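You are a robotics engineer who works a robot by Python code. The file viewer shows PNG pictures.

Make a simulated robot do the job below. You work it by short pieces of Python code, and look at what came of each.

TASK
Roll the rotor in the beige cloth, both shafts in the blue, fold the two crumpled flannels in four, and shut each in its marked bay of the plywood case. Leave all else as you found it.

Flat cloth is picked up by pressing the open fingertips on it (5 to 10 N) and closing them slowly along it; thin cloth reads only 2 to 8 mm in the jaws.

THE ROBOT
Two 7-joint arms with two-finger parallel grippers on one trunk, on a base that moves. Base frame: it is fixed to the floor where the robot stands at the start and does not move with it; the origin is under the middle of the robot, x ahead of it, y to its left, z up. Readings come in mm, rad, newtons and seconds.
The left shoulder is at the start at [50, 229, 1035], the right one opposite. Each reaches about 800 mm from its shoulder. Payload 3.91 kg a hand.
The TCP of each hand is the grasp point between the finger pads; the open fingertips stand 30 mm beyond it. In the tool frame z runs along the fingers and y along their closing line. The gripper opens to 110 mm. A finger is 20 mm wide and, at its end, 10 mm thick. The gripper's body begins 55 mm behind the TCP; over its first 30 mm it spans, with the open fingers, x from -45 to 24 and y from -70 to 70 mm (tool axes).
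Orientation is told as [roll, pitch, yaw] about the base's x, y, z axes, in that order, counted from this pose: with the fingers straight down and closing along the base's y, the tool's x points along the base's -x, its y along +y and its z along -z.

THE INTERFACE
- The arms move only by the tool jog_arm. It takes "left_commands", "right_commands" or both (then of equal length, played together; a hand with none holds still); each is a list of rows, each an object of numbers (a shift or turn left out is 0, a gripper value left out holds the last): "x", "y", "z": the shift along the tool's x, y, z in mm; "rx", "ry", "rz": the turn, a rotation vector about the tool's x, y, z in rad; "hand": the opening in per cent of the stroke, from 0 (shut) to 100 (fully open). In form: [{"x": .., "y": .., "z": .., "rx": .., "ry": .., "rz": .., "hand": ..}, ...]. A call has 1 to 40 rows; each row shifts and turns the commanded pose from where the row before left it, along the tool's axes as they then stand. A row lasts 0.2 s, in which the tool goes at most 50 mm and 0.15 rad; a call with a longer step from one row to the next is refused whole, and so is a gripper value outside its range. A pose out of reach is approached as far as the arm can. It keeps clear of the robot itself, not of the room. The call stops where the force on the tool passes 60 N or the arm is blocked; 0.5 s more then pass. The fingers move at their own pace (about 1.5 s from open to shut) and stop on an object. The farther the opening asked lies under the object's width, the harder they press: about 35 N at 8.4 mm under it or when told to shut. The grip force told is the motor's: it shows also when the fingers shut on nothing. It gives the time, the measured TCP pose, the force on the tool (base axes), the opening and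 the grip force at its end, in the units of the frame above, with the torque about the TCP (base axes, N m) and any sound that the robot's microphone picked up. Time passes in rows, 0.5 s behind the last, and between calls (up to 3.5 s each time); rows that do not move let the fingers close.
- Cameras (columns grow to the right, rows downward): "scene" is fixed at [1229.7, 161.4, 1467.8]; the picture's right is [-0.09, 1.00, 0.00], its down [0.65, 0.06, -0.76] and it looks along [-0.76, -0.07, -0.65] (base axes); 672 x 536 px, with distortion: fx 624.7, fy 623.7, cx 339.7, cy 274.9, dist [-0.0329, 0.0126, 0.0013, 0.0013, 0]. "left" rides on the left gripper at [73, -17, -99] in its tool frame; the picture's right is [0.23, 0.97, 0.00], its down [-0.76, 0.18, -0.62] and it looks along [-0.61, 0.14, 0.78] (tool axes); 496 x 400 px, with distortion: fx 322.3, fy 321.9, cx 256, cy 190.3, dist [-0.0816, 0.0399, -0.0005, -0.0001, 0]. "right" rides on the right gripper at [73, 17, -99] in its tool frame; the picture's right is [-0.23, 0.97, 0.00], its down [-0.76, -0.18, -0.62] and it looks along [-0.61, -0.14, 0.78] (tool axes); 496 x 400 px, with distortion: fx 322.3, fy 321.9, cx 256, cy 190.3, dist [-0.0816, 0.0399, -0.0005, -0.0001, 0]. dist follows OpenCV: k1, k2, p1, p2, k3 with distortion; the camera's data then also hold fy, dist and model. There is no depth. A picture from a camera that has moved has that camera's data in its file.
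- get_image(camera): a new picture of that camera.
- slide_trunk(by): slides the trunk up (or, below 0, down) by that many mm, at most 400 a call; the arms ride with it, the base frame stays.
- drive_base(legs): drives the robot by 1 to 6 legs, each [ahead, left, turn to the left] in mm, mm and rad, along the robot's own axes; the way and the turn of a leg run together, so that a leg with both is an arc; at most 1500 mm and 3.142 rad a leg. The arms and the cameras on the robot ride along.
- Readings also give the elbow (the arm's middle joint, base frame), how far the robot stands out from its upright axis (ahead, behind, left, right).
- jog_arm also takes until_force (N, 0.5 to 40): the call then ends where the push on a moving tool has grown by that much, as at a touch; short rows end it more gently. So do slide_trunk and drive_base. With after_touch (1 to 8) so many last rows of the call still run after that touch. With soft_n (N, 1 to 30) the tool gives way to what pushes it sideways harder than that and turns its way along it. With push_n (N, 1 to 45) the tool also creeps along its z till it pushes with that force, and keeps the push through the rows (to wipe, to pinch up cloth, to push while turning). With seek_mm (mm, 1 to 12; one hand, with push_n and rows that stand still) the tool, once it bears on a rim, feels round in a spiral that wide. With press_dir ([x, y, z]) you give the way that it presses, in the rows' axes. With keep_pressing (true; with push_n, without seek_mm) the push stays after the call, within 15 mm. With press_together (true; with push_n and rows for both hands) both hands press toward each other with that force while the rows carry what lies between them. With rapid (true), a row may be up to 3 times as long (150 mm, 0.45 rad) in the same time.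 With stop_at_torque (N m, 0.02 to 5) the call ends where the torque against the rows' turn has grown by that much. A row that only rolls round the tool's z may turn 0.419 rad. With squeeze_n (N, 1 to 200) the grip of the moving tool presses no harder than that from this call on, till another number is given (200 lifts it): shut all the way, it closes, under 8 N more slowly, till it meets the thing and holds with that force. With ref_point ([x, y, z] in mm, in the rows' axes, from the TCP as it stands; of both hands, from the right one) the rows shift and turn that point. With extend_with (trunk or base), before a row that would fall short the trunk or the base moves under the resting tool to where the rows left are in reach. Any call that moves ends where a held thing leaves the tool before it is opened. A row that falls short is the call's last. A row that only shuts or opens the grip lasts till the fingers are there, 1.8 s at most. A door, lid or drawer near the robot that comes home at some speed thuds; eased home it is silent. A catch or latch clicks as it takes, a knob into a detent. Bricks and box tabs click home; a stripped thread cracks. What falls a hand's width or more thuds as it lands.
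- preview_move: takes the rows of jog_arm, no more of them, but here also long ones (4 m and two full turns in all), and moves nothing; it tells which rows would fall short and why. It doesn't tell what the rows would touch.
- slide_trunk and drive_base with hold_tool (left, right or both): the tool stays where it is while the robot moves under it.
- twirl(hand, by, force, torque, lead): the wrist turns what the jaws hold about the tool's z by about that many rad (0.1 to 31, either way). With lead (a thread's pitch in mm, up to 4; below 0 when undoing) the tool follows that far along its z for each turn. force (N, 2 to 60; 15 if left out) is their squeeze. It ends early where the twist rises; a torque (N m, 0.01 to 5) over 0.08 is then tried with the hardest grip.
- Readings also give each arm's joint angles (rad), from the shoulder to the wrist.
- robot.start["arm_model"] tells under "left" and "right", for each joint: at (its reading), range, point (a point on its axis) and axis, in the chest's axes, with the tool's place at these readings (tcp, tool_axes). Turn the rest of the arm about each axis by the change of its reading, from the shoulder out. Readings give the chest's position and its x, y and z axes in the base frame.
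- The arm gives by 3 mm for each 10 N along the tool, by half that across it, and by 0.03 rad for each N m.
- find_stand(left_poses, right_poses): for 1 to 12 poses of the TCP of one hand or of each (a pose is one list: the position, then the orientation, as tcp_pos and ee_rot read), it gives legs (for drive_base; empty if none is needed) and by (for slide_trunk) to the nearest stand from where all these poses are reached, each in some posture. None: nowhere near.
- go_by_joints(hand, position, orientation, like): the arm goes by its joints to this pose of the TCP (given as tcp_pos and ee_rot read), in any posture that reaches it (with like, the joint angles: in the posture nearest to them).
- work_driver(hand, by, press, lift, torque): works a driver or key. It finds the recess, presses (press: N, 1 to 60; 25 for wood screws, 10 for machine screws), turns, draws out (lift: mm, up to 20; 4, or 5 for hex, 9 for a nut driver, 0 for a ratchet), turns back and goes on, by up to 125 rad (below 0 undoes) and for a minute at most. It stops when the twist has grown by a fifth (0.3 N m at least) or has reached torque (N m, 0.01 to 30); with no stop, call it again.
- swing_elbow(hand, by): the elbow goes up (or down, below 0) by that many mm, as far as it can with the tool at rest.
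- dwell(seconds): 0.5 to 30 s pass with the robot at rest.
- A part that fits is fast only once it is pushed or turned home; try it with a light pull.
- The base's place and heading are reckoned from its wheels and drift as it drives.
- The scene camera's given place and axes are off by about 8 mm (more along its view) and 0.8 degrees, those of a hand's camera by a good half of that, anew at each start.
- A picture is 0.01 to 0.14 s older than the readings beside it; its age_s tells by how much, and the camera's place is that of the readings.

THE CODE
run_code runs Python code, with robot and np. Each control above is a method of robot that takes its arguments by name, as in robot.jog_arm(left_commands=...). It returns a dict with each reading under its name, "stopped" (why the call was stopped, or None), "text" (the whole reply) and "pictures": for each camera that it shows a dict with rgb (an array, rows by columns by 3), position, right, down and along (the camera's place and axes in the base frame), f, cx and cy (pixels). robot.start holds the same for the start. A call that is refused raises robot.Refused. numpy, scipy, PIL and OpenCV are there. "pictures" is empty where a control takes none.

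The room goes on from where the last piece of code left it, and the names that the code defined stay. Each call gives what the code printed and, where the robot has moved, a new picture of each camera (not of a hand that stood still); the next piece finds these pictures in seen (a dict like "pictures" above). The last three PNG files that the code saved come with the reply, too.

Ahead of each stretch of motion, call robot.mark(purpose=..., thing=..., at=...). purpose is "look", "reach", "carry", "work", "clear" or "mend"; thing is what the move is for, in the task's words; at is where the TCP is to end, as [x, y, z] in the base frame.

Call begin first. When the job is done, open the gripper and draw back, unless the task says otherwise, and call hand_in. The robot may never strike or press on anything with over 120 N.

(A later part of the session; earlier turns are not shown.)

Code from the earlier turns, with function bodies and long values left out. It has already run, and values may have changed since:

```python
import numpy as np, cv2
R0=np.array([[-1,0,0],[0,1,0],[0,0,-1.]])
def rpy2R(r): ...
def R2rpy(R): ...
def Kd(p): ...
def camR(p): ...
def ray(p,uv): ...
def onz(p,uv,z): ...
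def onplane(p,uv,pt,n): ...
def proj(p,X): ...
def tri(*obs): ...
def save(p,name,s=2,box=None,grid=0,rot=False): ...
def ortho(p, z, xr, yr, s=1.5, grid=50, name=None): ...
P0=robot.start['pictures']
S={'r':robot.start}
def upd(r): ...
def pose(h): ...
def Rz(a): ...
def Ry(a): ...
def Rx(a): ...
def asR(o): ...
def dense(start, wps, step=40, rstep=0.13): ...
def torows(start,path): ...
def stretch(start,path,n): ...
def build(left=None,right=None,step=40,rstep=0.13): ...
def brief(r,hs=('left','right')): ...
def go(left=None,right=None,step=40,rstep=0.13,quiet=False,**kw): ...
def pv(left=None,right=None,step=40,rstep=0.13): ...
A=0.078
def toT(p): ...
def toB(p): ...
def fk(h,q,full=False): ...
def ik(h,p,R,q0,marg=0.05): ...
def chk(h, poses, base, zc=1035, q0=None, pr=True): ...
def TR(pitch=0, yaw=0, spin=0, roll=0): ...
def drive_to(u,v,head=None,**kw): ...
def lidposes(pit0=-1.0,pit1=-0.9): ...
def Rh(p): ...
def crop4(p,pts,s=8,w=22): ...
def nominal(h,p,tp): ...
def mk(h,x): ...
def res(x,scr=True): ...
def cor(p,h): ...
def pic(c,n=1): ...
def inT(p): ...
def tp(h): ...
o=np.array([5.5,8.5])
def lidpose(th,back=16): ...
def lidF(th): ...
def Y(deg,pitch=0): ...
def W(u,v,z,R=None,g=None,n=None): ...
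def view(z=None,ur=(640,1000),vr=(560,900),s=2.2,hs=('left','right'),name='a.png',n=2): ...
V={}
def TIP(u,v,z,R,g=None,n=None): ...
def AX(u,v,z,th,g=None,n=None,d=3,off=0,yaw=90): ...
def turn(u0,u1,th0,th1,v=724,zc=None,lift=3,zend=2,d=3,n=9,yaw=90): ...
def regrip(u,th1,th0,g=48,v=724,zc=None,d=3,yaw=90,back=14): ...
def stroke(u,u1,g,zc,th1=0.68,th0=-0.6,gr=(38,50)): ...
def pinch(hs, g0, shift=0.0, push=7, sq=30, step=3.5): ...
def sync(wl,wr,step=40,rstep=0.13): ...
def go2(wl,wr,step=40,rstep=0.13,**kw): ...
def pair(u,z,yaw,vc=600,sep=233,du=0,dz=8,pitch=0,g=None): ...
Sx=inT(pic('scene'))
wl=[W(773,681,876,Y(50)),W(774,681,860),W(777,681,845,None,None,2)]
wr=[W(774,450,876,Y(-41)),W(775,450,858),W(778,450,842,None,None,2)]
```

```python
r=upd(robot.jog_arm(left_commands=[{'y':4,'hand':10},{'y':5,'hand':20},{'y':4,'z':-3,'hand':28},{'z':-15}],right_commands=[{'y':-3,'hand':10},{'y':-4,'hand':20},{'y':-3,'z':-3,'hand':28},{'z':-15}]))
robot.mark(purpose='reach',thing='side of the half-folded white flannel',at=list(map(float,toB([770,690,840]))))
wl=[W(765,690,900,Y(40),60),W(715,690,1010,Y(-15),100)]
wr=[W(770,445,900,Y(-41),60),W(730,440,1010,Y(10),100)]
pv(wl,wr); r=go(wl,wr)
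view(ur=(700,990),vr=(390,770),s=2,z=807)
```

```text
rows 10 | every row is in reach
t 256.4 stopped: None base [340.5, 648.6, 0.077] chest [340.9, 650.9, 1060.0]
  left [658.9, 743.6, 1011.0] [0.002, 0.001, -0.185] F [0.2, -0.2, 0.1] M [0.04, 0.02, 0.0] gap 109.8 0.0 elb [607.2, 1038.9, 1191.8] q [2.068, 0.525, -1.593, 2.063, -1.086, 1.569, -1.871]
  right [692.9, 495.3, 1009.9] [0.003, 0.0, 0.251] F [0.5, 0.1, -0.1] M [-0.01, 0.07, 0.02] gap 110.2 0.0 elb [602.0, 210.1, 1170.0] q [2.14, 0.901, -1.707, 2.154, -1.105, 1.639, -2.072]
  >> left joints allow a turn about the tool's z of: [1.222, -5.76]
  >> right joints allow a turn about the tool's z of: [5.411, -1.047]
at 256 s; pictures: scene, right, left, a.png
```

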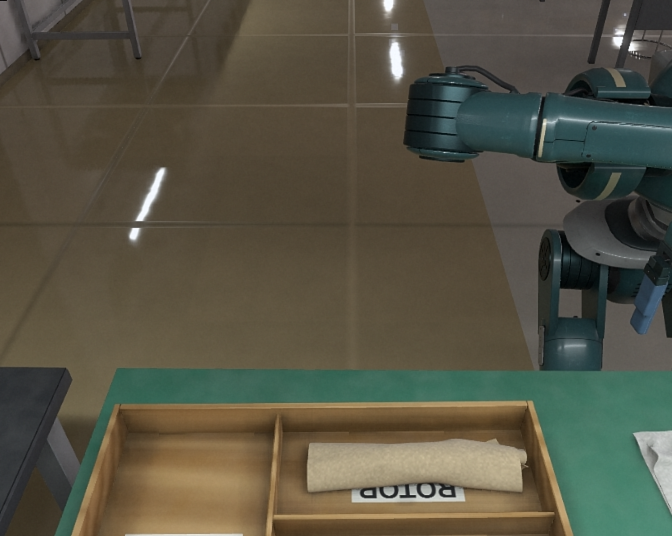

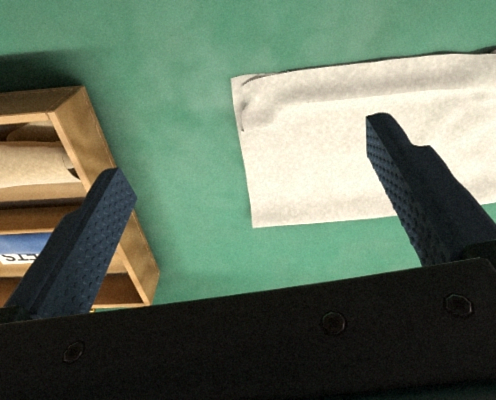

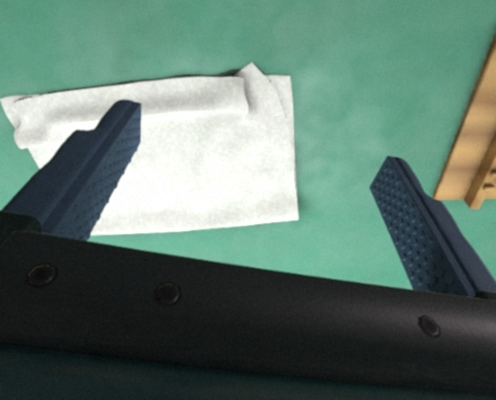

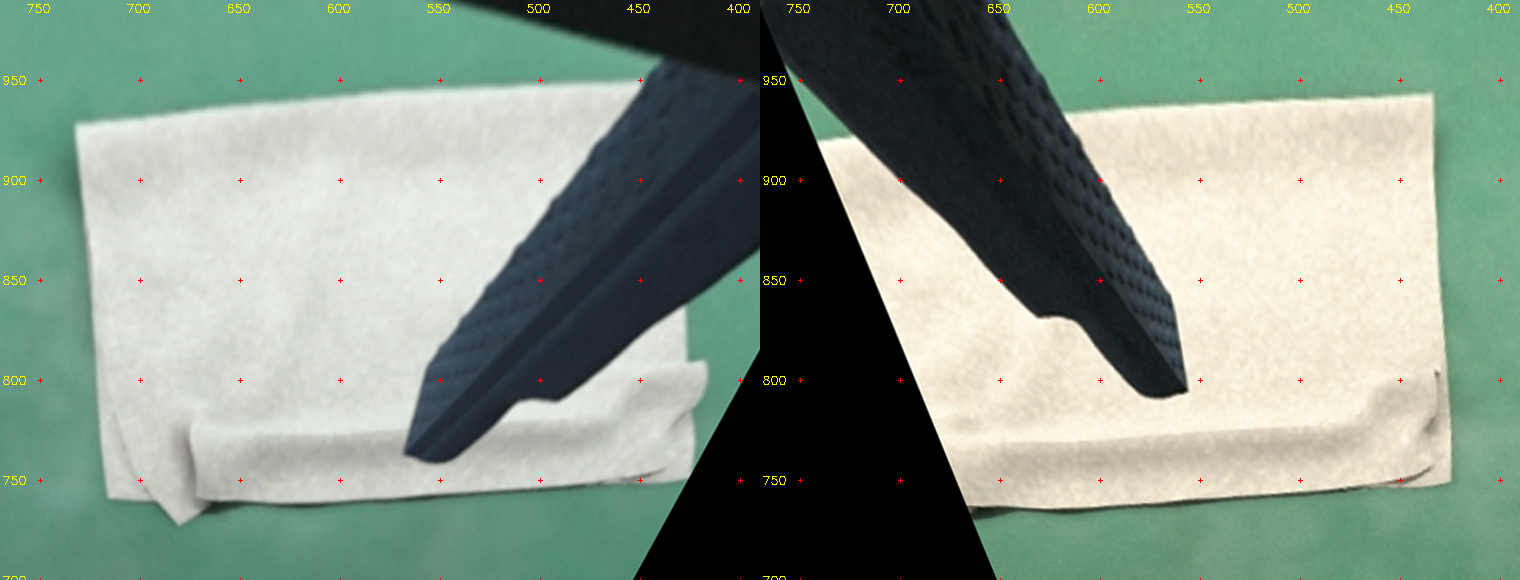

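```python
V['left']=inT(pic('left',4));V['right']=inT(pic('right',4))
save(V['left'],'a.png',8,box=(200,45,320,145),grid=20); save(V['right'],'b.png',8,box=(215,55,335,155),grid=20)
Sx=inT(pic('scene',3)); save(Sx,'c.png',8,box=(615,415,672,520),grid=20)
```

```text
at 256 s; pictures: a.png, b.png, c.png
```

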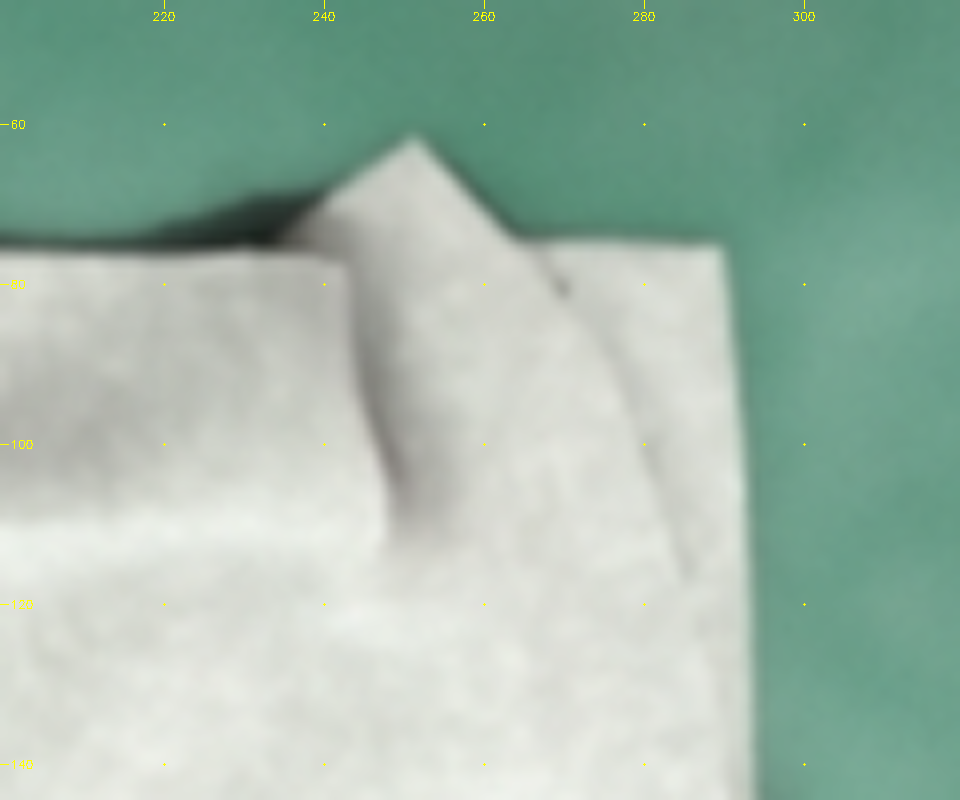

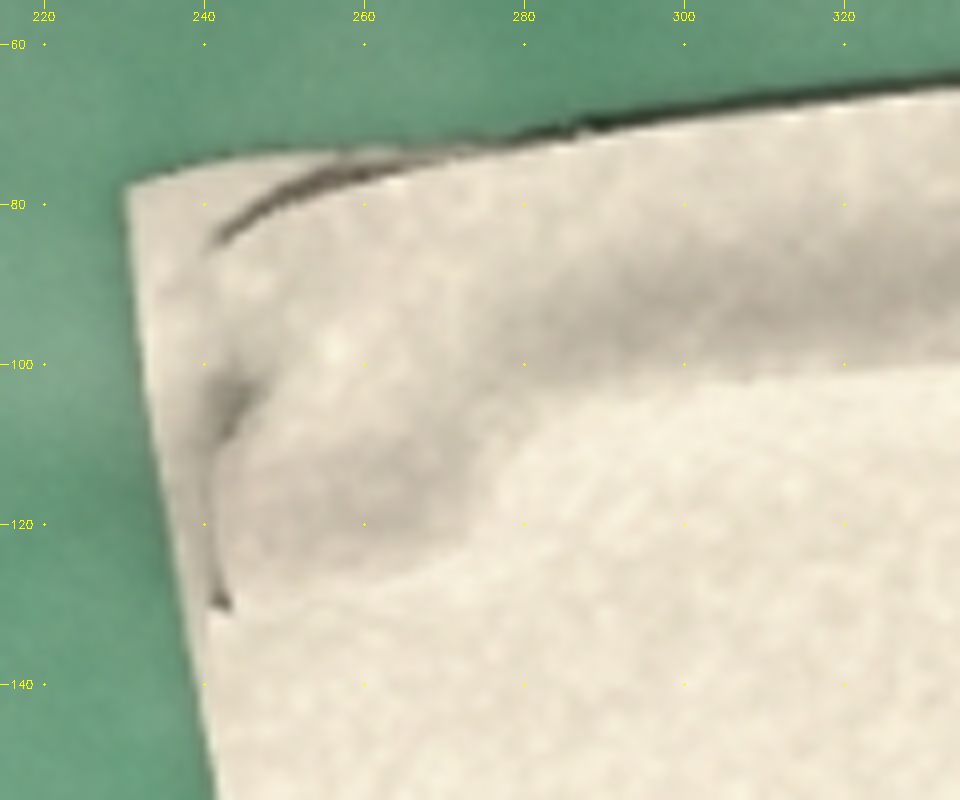

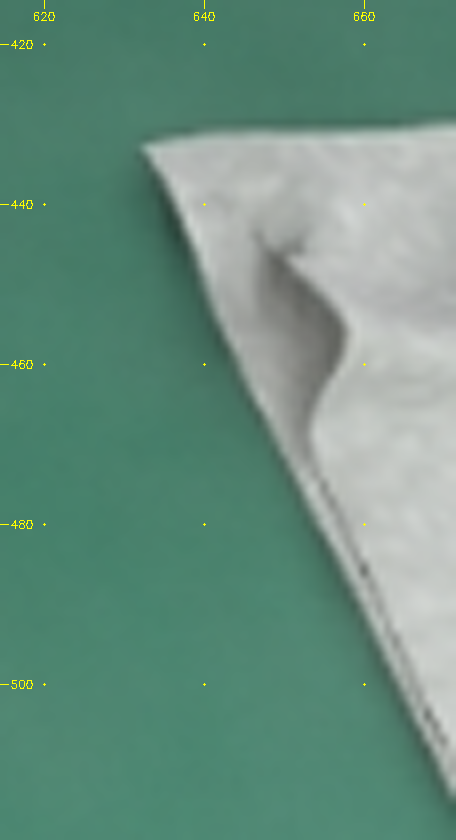

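```python
robot.mark(purpose='work',thing='smooth the half-folded white flannel',at=list(map(float,toB([758,718,838]))))
r=go([W(745,689,900,Y(0),0),W(751,689,860,None,0,2),W(751,689,843,None,0,2)],[W(760,451,900,Y(0),0),W(765,452,860,None,0,2),W(765,452,841,None,0,2)],quiet=True)
r=upd(robot.jog_arm(left_commands=[{}]*5,right_commands=[{}]*5,push_n=3)); brief(r); print(tp('left'),tp('right'))
n=7
r=upd(robot.jog_arm(left_commands=[{'x':-6/n,'y':28/n}]*n,right_commands=[{'x':5/n,'y':-11/n}]*n,push_n=3)); brief(r); print(tp('left'),tp('right'))
```

```text
t 260.0 stopped: None base [340.5, 648.6, 0.077] chest [340.8, 650.7, 1061.4]
  left [695.0, 744.7, 838.7] [0.0, 0.0, 0.082] F [0.5, -0.5, 2.0] M [0.01, 0.02, 0.0] gap 0.0 11.1 elb [643.0, 1027.1, 1115.9] q [1.787, 0.469, -1.911, 2.046, -1.504, 1.271, -1.602]
  right [727.7, 509.9, 838.3] [-0.002, -0.002, 0.08] F [0.5, 0.6, 2.7] M [0.06, 0.03, 0.04] gap 1.4 35.1 elb [646.2, 230.9, 1105.0] q [1.799, 0.815, -1.951, 2.128, -1.55, 1.309, -1.864]
  >> left_mean force: [0.24, -0.28, 0.86]
  >> right_mean force: [0.16, 0.12, 1.39]
  >> left joints allow a turn about the tool's z of: [1.396, -4.887]
  >> right joints allow a turn about the tool's z of: [4.887, -1.047]
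[750.915 688.281 838.7  ] [765.219 451.647 838.3  ]
t 261.9 stopped: None base [340.5, 648.6, 0.077] chest [340.8, 650.7, 1061.4]
  left [698.9, 773.4, 837.5] [-0.004, 0.0, 0.082] F [-0.4, -1.7, 2.8] M [0.0, 0.0, -0.01] gap 0.0 11.2 elb [627.9, 1053.0, 1113.9] q [1.791, 0.564, -1.929, 2.072, -1.518, 1.271, -1.67]
  right [724.1, 499.0, 838.2] [0.0, -0.004, 0.079] F [0.9, 1.3, 3.1] M [0.04, -0.01, 0.04] gap 1.4 35.3 elb [638.0, 221.0, 1104.0] q [1.805, 0.859, -1.958, 2.152, -1.56, 1.312, -1.88]
  >> left joints allow a turn about the tool's z of: [1.222, -4.712]
  >> right joints allow a turn about the tool's z of: [4.887, -1.047]
[757.039 716.59  837.5  ] [760.781 441.06  838.2  ]
at 262 s; pictures: scene, right, left
```

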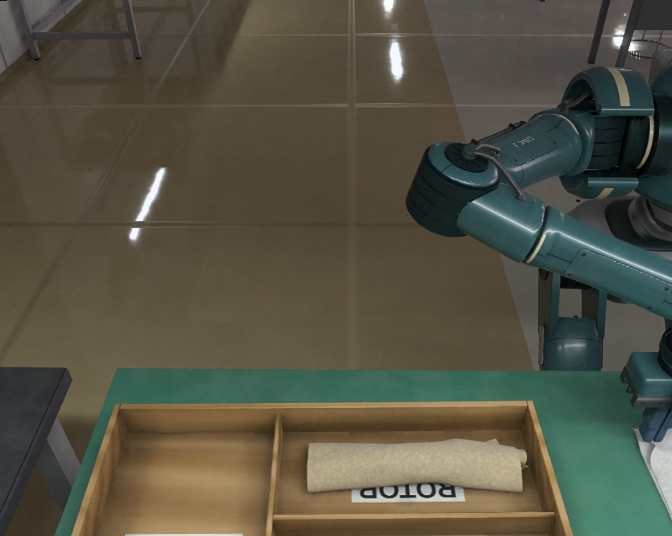

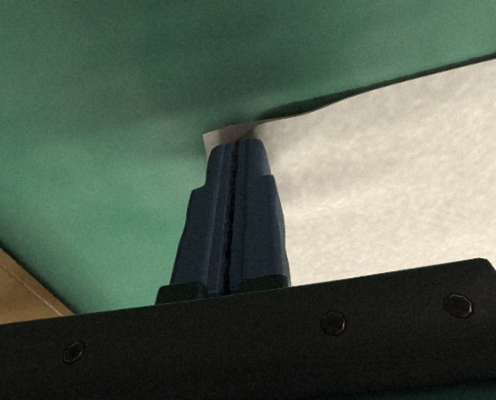

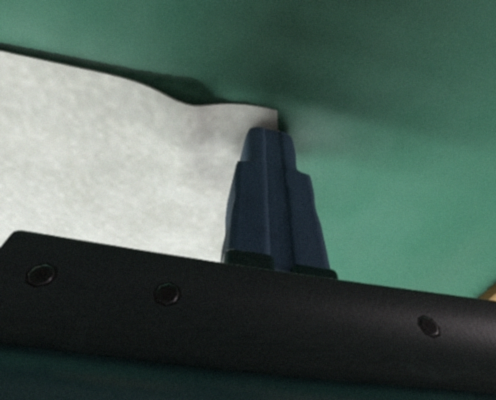

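```python
rows=[{'z':-4,'hand':12},{'z':-4},{'z':-15}]
r=upd(robot.jog_arm(left_commands=rows,right_commands=rows))
robot.mark(purpose='reach',thing='middle line of the half-folded white flannel',at=list(map(float,toB([915,580,840]))))
r=go([W(770,712,900,Y(-5),60),W(770,690,990,Y(-20),100)],[W(755,445,900,Y(0),60),W(725,470,990,Y(10),100)])
view(ur=(700,990),vr=(390,770),s=2,z=807,n=3)
# table legs, from the first pictures
R0p=inT(cor(P0['right'],'right')); print('green leg foot',onz(R0p,(252,88),0),'grey leg foot',onz(R0p,(216,100),0))
L0p=inT(cor(P0['left'],'left')); print(onz(L0p,(116,8),0),onz(L0p,(68,3),0))
```

```text
t 264.3 stopped: None base [340.5, 648.6, 0.077] chest [341.3, 650.7, 1059.6]
  left [714.3, 747.1, 990.1] [0.003, 0.0, -0.271] F [0.3, 0.0, 0.3] M [0.0, 0.01, 0.0] gap 109.5 0.0 elb [619.1, 1032.0, 1179.0] q [2.012, 0.494, -1.676, 1.904, -1.169, 1.552, -2.103]
  right [685.5, 525.7, 989.8] [-0.003, -0.009, 0.251] F [0.9, -0.2, -0.3] M [0.03, 0.11, 0.0] gap 110.2 0.0 elb [623.0, 232.0, 1172.0] q [2.094, 0.808, -1.703, 2.187, -1.145, 1.571, -1.962]
  >> left joints allow a turn about the tool's z of: [0.873, -5.76]
  >> right joints allow a turn about the tool's z of: [5.411, -1.047]
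green leg foot [ 678.015 -226.829    0.   ] grey leg foot [ 681.233 -374.383    0.   ]
[ 697.365 -235.406    0.   ] [ 703.299 -386.447    0.   ]
at 264 s; pictures: scene, right, left, a.png
```

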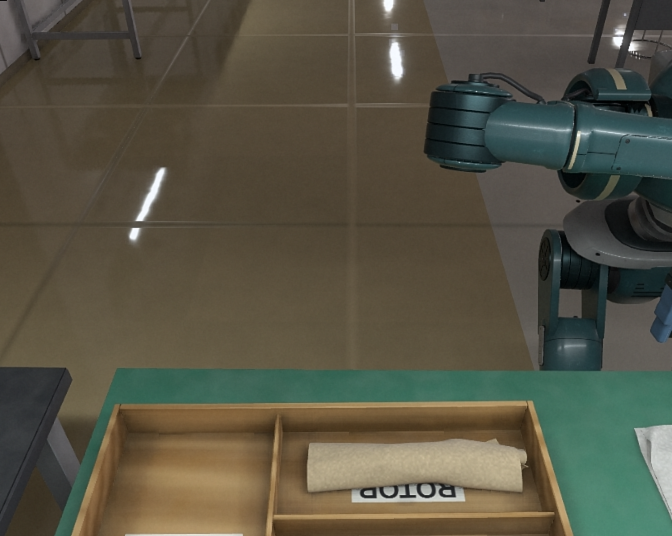

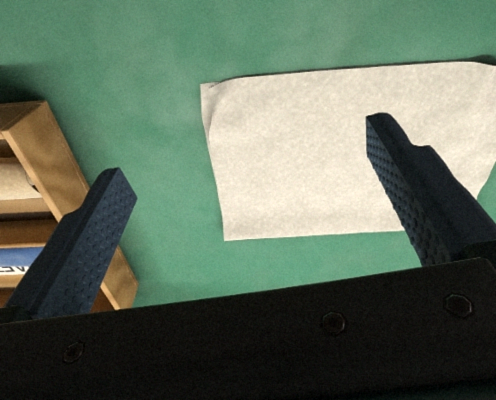

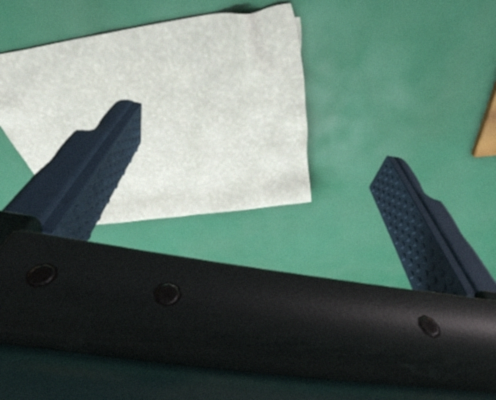

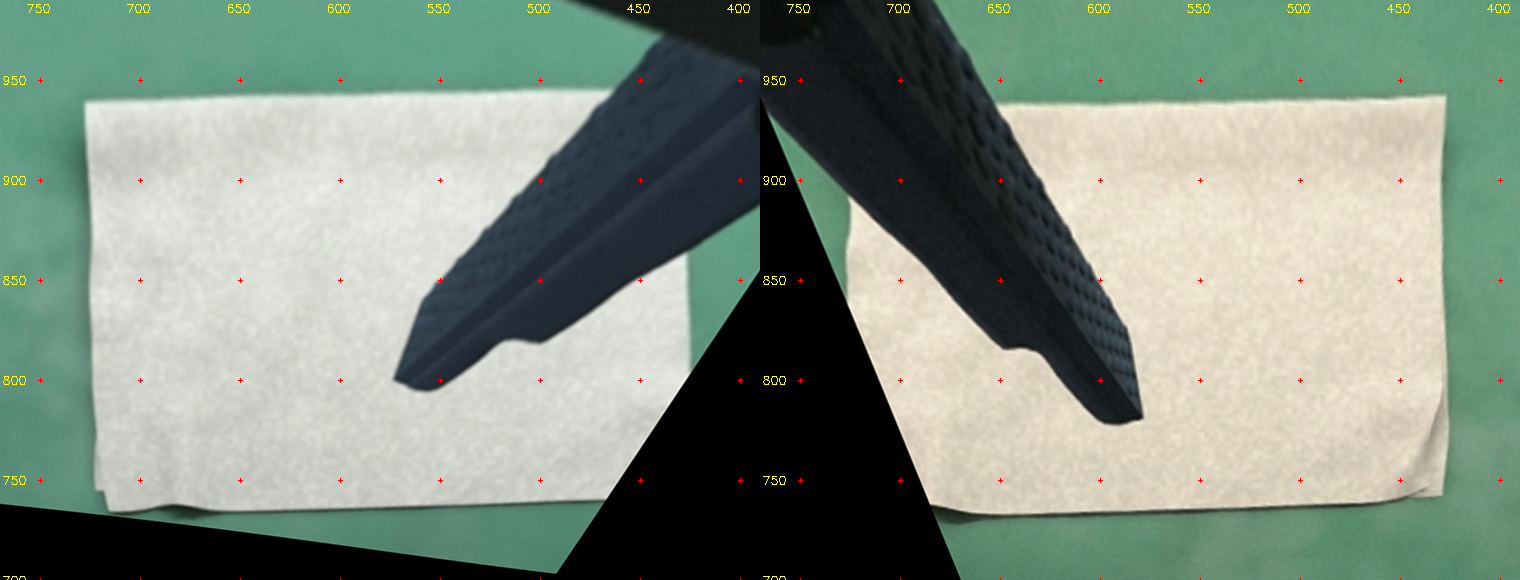

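```python
wl=[W(760,680,960,Y(-5),36),W(764,600,900,Y(0),36),W(765,574.5,870),W(765,574.5,846,None,None,2)]
wr=[W(870,480,960,Y(0),36),W(921,565,900,Y(0),36),W(921,576,870),W(921,576,846,None,None,2)]
L,Rr=sync(wl,wr,35); pv(L,Rr,49.9,0.1499)
L,Rr=sync(wl+[W(765,574.5,836),W(765,574.5,1050)],wr+[W(921,576,836),W(921,576,1050)],45); pv(L,Rr,49.9,0.1499)
```

```text
rows 13 | every row is in reach
rows 16 | every row is in reach
at 264 s; pictures: scene
```

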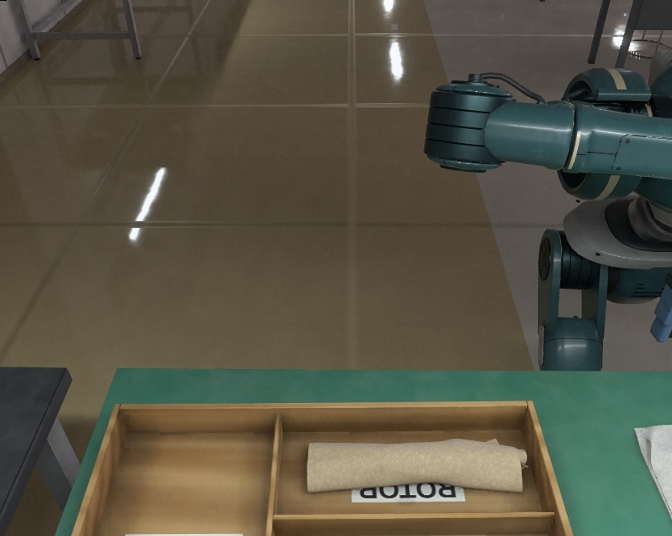

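```python
r=go2([W(760,690,950,Y(-5),36),W(762,690,890,Y(0),36),W(764,660,862)],[W(870,480,960,Y(0),36),W(921,565,895,Y(0),36),W(921,576,856)],38)
r=go([W(765,574.5,856,Y(0),None,6)],until_force=4)
view(ur=(720,970),vr=(480,680),s=3.2,z=808)
```

```text
sep [216, 216, 223, 237, 225, 214, 207, 202, 189, 178]
t 266.8 stopped: None base [340.5, 648.6, 0.077] chest [341.3, 650.9, 1060.4]
  left [709.9, 717.1, 861.5] [0.0, 0.005, 0.084] F [0.1, -0.2, 0.1] M [0.02, 0.0, 0.0] gap 39.4 0.0 elb [651.9, 1002.0, 1129.1] q [1.824, 0.379, -1.869, 1.948, -1.414, 1.3, -1.625]
  right [873.0, 645.2, 854.5] [-0.003, 0.0, 0.073] F [0.0, 0.0, 0.0] M [0.01, 0.0, 0.01] gap 40.1 0.1 elb [715.9, 395.0, 1096.0] q [1.705, 0.239, -1.841, 1.274, -1.374, 1.388, -2.14]
  >> left joints allow a turn about the tool's z of: [1.396, -5.061]
  >> right joints allow a turn about the tool's z of: [5.411, -0.873]
t 270.6 stopped: None base [340.5, 648.6, 0.077] chest [341.4, 650.9, 1060.4]
  left [717.8, 632.1, 856.7] [0.002, -0.005, 0.07] F [0.3, -0.1, 0.0] M [0.02, 0.02, 0.0] gap 39.4 0.1 elb [675.1, 920.0, 1122.0] q [1.789, 0.106, -1.834, 1.731, -1.393, 1.304, -1.574]
  >> left joints allow a turn about the tool's z of: [1.396, -5.061]
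at 271 s; pictures: scene, right, left, a.png
```

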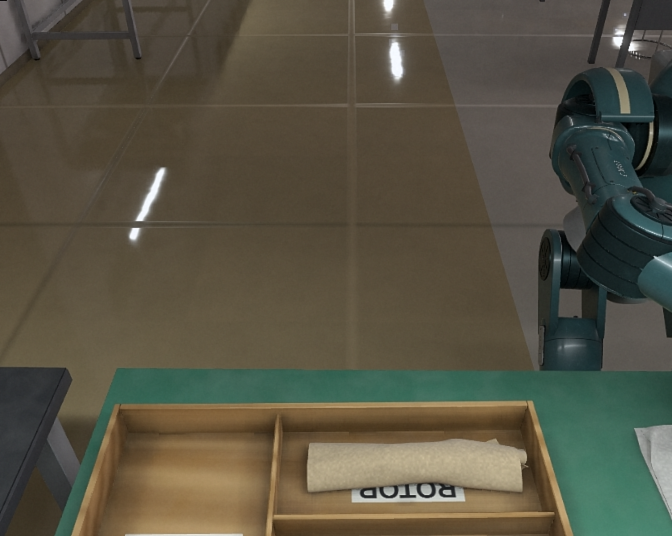

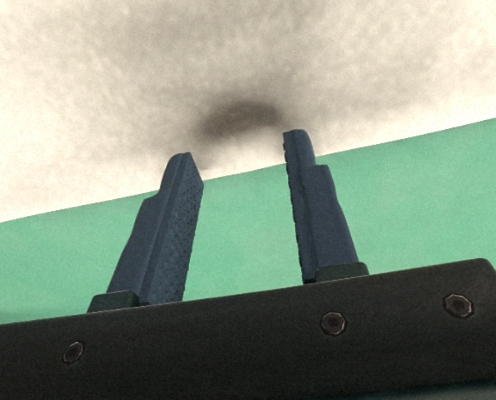

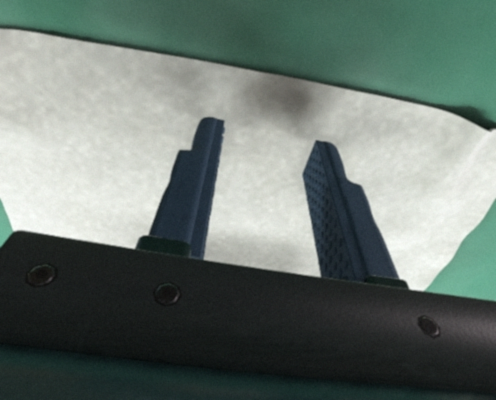

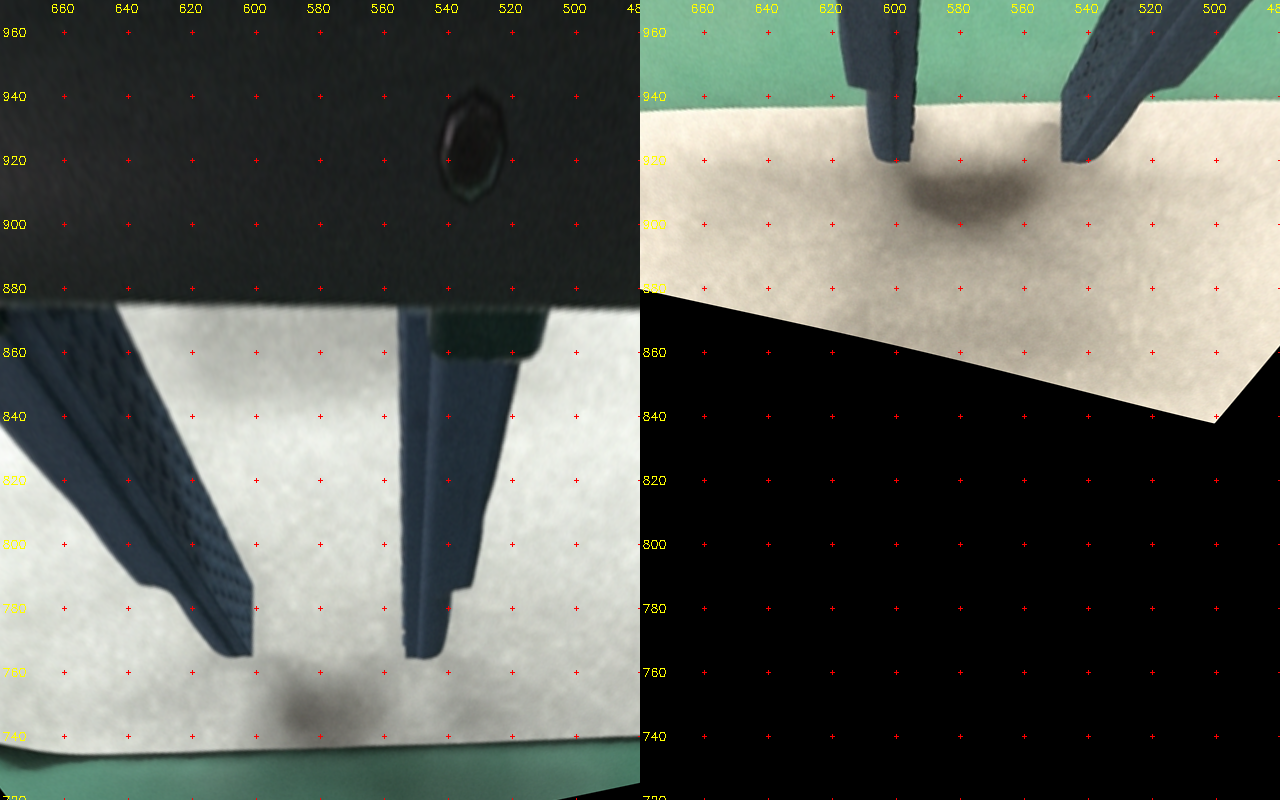

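```python
robot.mark(purpose='work',thing='fold the white flannel in four',at=list(map(float,toB([765,574,1030]))))
r=go([W(765,574.5,842,Y(0),None,2)],[W(920,576,840,Y(0),None,2)],quiet=True)
r=pinch(('left','right'),36,0,push=8)
r=go2([W(765,574.5,848,Y(0)),W(765,574.5,885)],[W(920,576,846,Y(0)),W(920,576,883)],14)
save(pic('left',2),'a.png',2); save(pic('right',2),'b.png',2)
```

```text
press [(array([765.1, 574.2, 837. ]), [0.2, 1.6, 9.5]), (array([920.3, 576.3, 834.4]), [-0.9, -1.3, 9.2])]
gaps [('left', 3.4, array([764.9, 574.5, 837. ])), ('right', 3.1, array([920.1, 577.2, 834.7]))] None
sep [155, 155, 155, 155]
t 279.3 stopped: None base [340.5, 648.6, 0.077] chest [341.1, 650.7, 1060.3]
  left [718.2, 632.5, 882.3] [-0.002, 0.007, 0.077] F [0.3, -0.2, -0.1] M [0.03, -0.01, -0.01] gap 3.4 35.2 elb [672.9, 923.9, 1132.0] q [1.817, 0.12, -1.784, 1.726, -1.346, 1.356, -1.587]
  right [872.1, 645.3, 879.0] [-0.003, 0.001, 0.077] F [0.5, -0.1, -0.4] M [0.03, 0.12, 0.01] gap 3.1 34.7 elb [713.9, 392.9, 1107.0] q [1.738, 0.246, -1.808, 1.279, -1.358, 1.435, -2.142]
  >> left joints allow a turn about the tool's z of: [1.396, -5.236]
  >> right joints allow a turn about the tool's z of: [5.411, -0.873]
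at 280 s; pictures: scene, right, left, a.png, b.png
```

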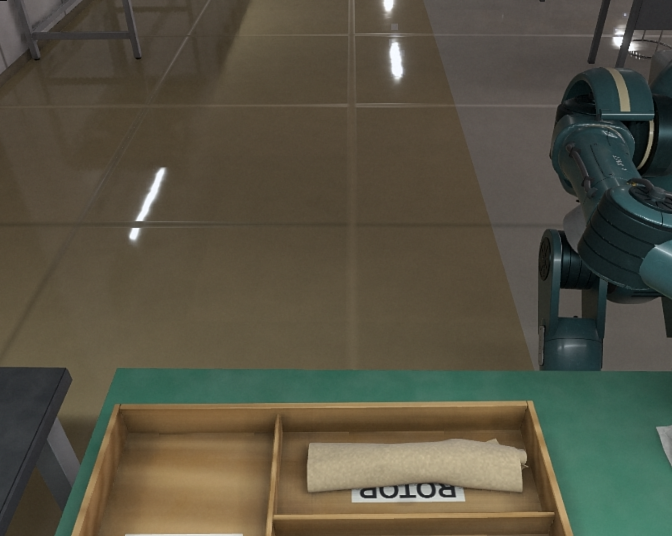

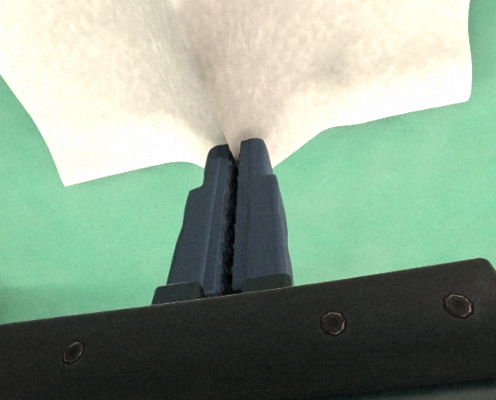

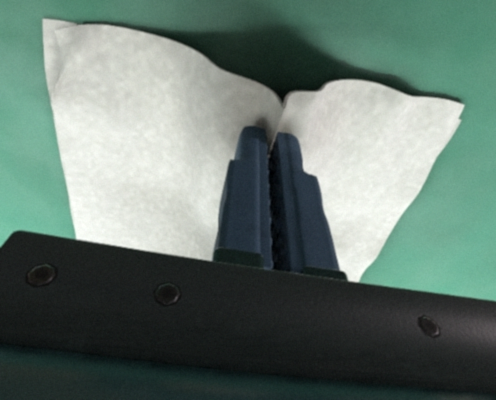

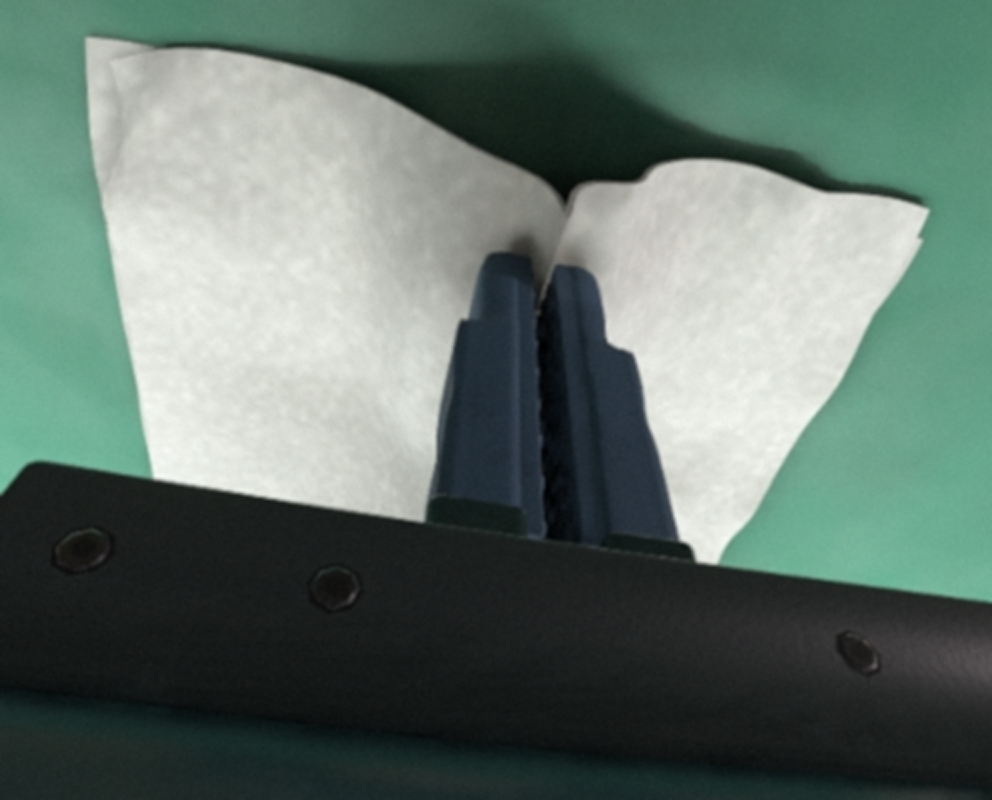

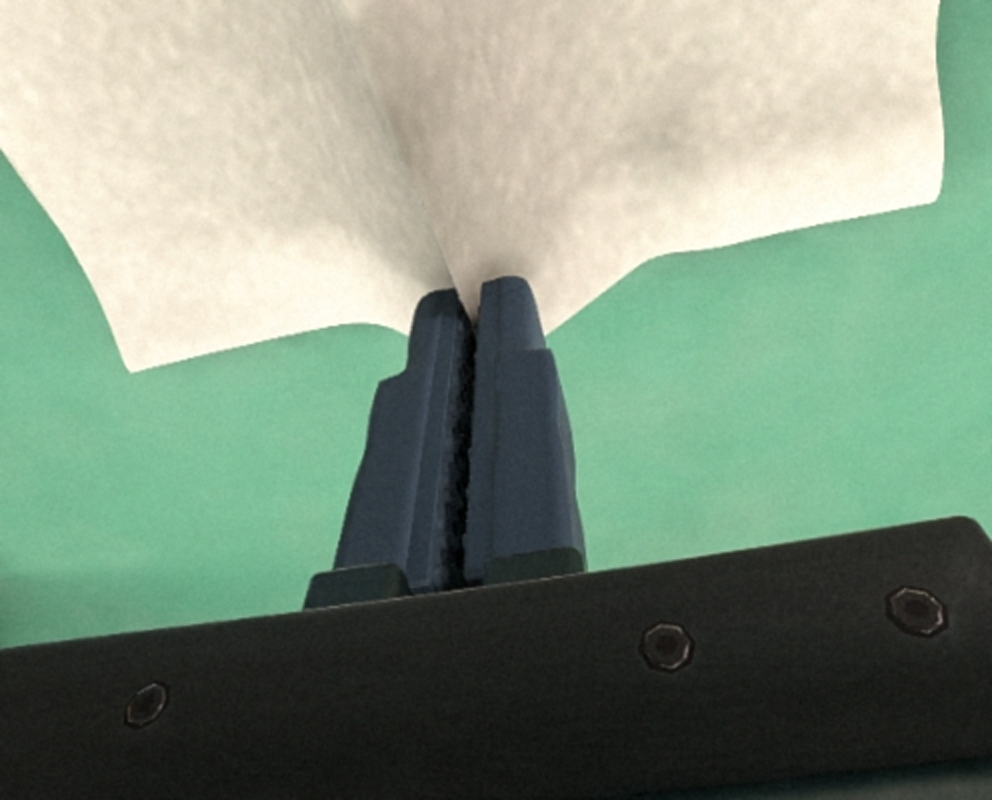

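```python
r=go2([W(775,574.5,960,Y(0)),W(800,574.5,1050)],[W(930,576,958,Y(0)),W(955,575,1048)],25)
if min(r['left_finger_gap'],r['right_finger_gap'])>2:
    robot.mark(purpose='carry',thing='folded white flannel to the FLANNELS bay',at=list(map(float,toB([804,-178,855]))))
    r=drive_to(385,40)
    print(tp('left'),tp('right'))
    Sx=inT(pic('scene',2)); save(Sx,'a.png',3,box=(60,280,460,536),grid=20)
```

```text
sep [154, 154, 154, 155, 155, 155, 155, 155]
t 281.8 stopped: None base [340.5, 648.6, 0.077] chest [341.1, 650.7, 1060.5]
  left [752.0, 635.3, 1049.5] [0.0, -0.002, 0.075] F [0.6, -0.1, -0.4] M [0.01, 0.0, -0.01] gap 3.4 34.4 elb [649.1, 915.1, 1199.9] q [2.039, 0.099, -1.578, 1.433, -1.115, 1.67, -1.789]
  right [908.1, 647.8, 1048.0] [0.0, 0.002, 0.079] F [0.3, -0.2, 0.2] M [0.03, 0.11, 0.01] gap 3.1 34.3 elb [698.0, 443.2, 1173.0] q [1.946, 0.08, -1.677, 0.826, -1.243, 1.77, -2.386]
  >> left joints allow a turn about the tool's z of: [1.222, -5.411]
  >> right joints allow a turn about the tool's z of: [5.585, -0.524]
t 287.4 stopped: None base [376.7, 77.8, 0.066] chest [380.2, 78.0, 1060.8]
  left [791.4, 60.3, 1048.9] [0.0, -0.001, 0.07] F [0.3, -0.1, 0.0] M [0.02, -0.02, 0.0] gap 3.4 34.5 elb [689.0, 340.9, 1199.9] q [2.039, 0.099, -1.578, 1.433, -1.115, 1.67, -1.789]
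  right [947.0, 72.4, 1047.7] [0.0, 0.002, 0.073] F [-0.2, -0.1, 0.0] M [0.03, 0.02, 0.01] gap 3.1 34.6 elb [736.2, -131.9, 1173.1] q [1.946, 0.082, -1.677, 0.831, -1.243, 1.77, -2.382]
base T [381.6  48.2   0. ] stands [610.0, 300.0, 300.0, 300.0]
[ 793.692   -1.55  1048.9  ] [ 949.762   -1.611 1047.7  ]
at 287 s; pictures: scene, right, left, a.png
```

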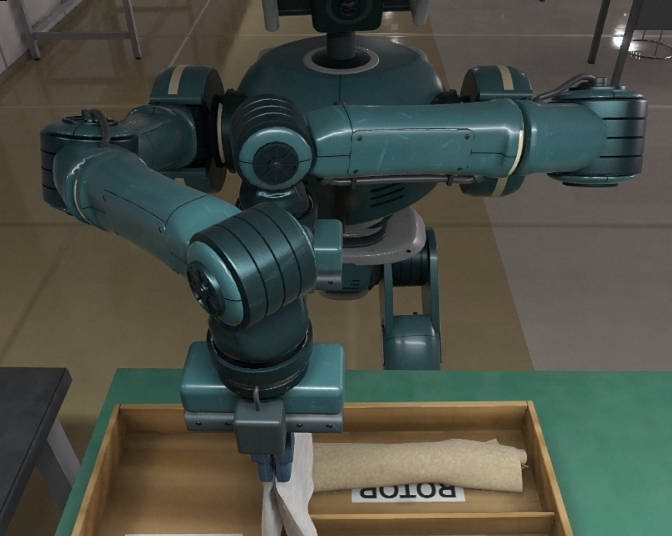

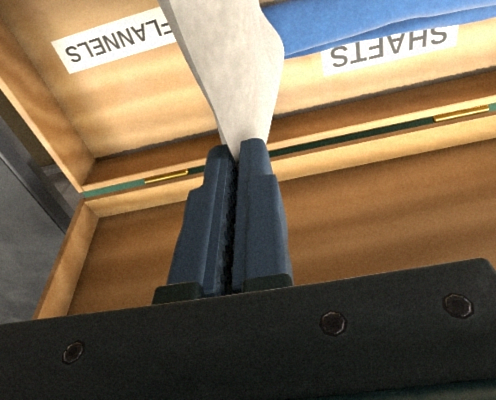

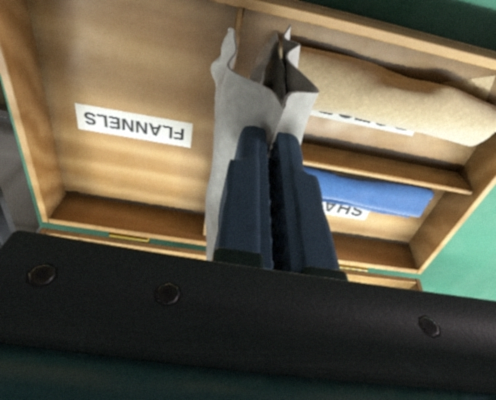

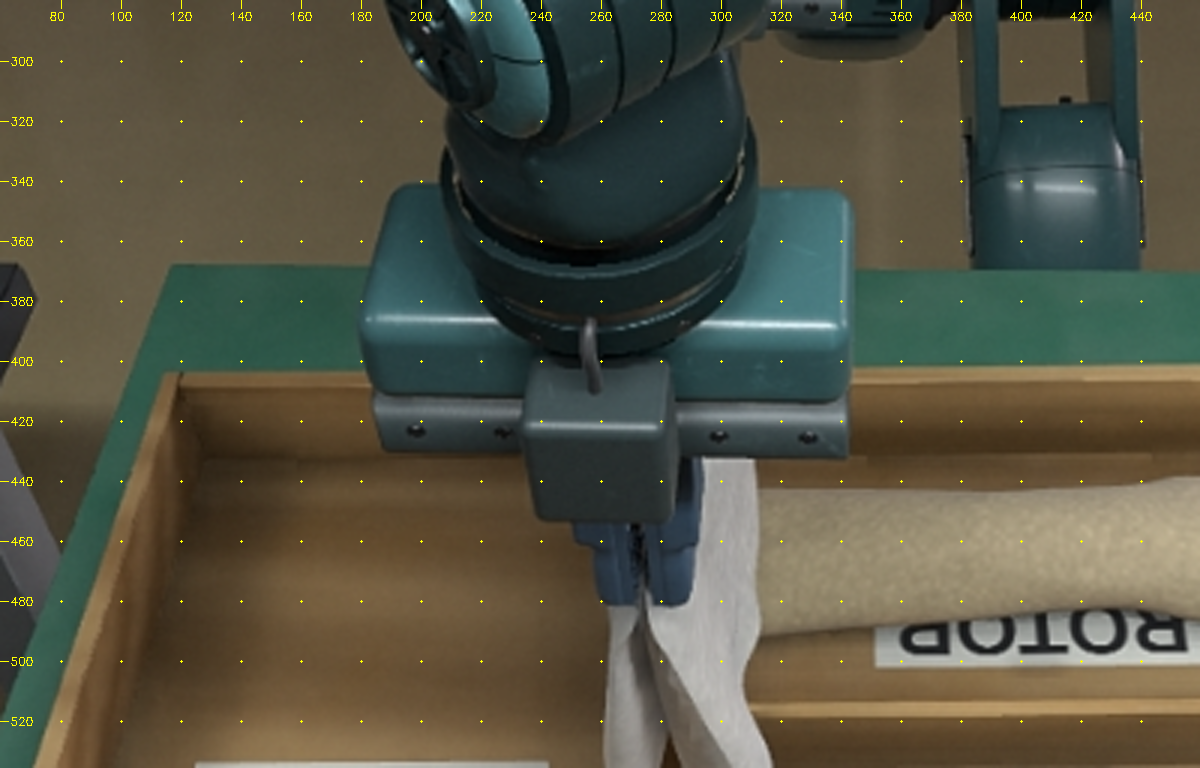

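```python
view(z=860,ur=(730,1070),vr=(-250,100),s=2.2)
def lay(u0,path,sep=155.5,lean=None):
    wl=[];wr=[]
    for i,(v,z) in enumerate(path):
        a=0 if lean is None else lean[i]
        Rl=Rz(A)@Rx(a*0.0)@R0; Rr_=Rz(A)@Rx(a)@R0
        wl.append(TIP(u0,v,z+1.2,Rl)); wr.append(TIP(u0+sep,v,z-1,Rr_))
    return wl,wr
path=[(20,1005),(18,980),(-20,968),(-60,945),(-100,905),(-140,866),(-168,840),(-179,826)]
wl,wr=lay(802,path,lean=[0,0,0.05,0.1,0.2,0.3,0.4,0.4]); L,Rr=sync(wl,wr,25); pv(L,Rr,49.9,0.1499)
bs=S['r']['robot x, y, heading']
for h,w in (('left',wl),('right',wr)): chk(h,[(x[0],x[1]) for x in w],bs,1061)
```

```text
rows 17 | left hand would fall short: row 16, 17 (row 16: joint 2 at its end (1 is at the shoulder); short by 19.0 mm and 0.0 rad; no clear posture reaches the last pose from here; it does with the base 0.0 mm ahead and -100.0 to the left; it does with the tool turned by [-0.262, -0.017, 0.0] rad about the base axes; with extend_with the robot looks for a place from which the rows are in reach)
[ 798.   82. 1036.] 0.0 [ 2.01  0.17 -1.6   1.48 -1.14  1.65 -1.81] elb [ 688.  360. 1193.]
[ 798.   80. 1011.] 0.0 [ 1.98  0.17 -1.63  1.51 -1.17  1.61 -1.79] elb [ 693.  361. 1182.]
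[801.  43. 999.] 0.0 [ 1.96  0.05 -1.64  1.42 -1.18  1.59 -1.78] elb [ 699.  325. 1177.]
[804.   3. 976.] 0.0 [ 1.92 -0.07 -1.66  1.3  -1.21  1.55 -1.77] elb [ 704.  286. 1164.]
[807. -37. 936.] 0.0 [ 1.85 -0.21 -1.71  1.17 -1.25  1.5  -1.78] elb [ 705.  245. 1140.]
[810. -77. 897.] 0.0 [ 1.69 -0.35 -1.64  0.99 -1.42  1.54 -1.8 ] elb [ 701.  203. 1093.]
[ 813. -105.  871.] 22.3 [ 1.57 -0.35 -1.57  1.01 -1.57  1.53 -1.77] elb [ 703.  203. 1061.]
[ 814. -116.  857.] 31.3 [ 1.53 -0.35 -1.57  1.02 -1.61  1.51 -1.76] elb [ 703.  203. 1050.]
[ 953.   95. 1034.] 0.0 [ 1.91 -0.03 -1.69  0.68 -1.26  1.76 -2.44] elb [ 731.  -99. 1162.]
[ 953.   93. 1009.] 0.0 [ 1.88  0.01 -1.7   0.76 -1.27  1.71 -2.4 ] elb [ 736. -110. 1152.]
[956.  53. 997.] 0.0 [ 1.86  0.17 -1.69  0.92 -1.27  1.65 -2.4 ] elb [ 740. -161. 1147.]
[959.  12. 974.] 0.0 [ 1.82  0.32 -1.69  1.05 -1.27  1.59 -2.42] elb [ 738. -207. 1133.]
[963. -31. 933.] 0.0 [ 1.74  0.48 -1.68  1.15 -1.27  1.48 -2.49] elb [ 730. -254. 1106.]
[966. -74. 894.] 0.0 [ 1.65  0.61 -1.66  1.18 -1.24  1.4  -2.61] elb [ 717. -291. 1079.]
[ 969. -105.  867.] 0.0 [ 1.56  0.69 -1.62  1.15 -1.18  1.35 -2.74] elb [ 705. -312. 1058.]
[ 969. -115.  853.] 0.0 [ 1.54  0.7  -1.63  1.13 -1.19  1.34 -2.78] elb [ 703. -315. 1052.]
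at 288 s; pictures: scene, a.png
```

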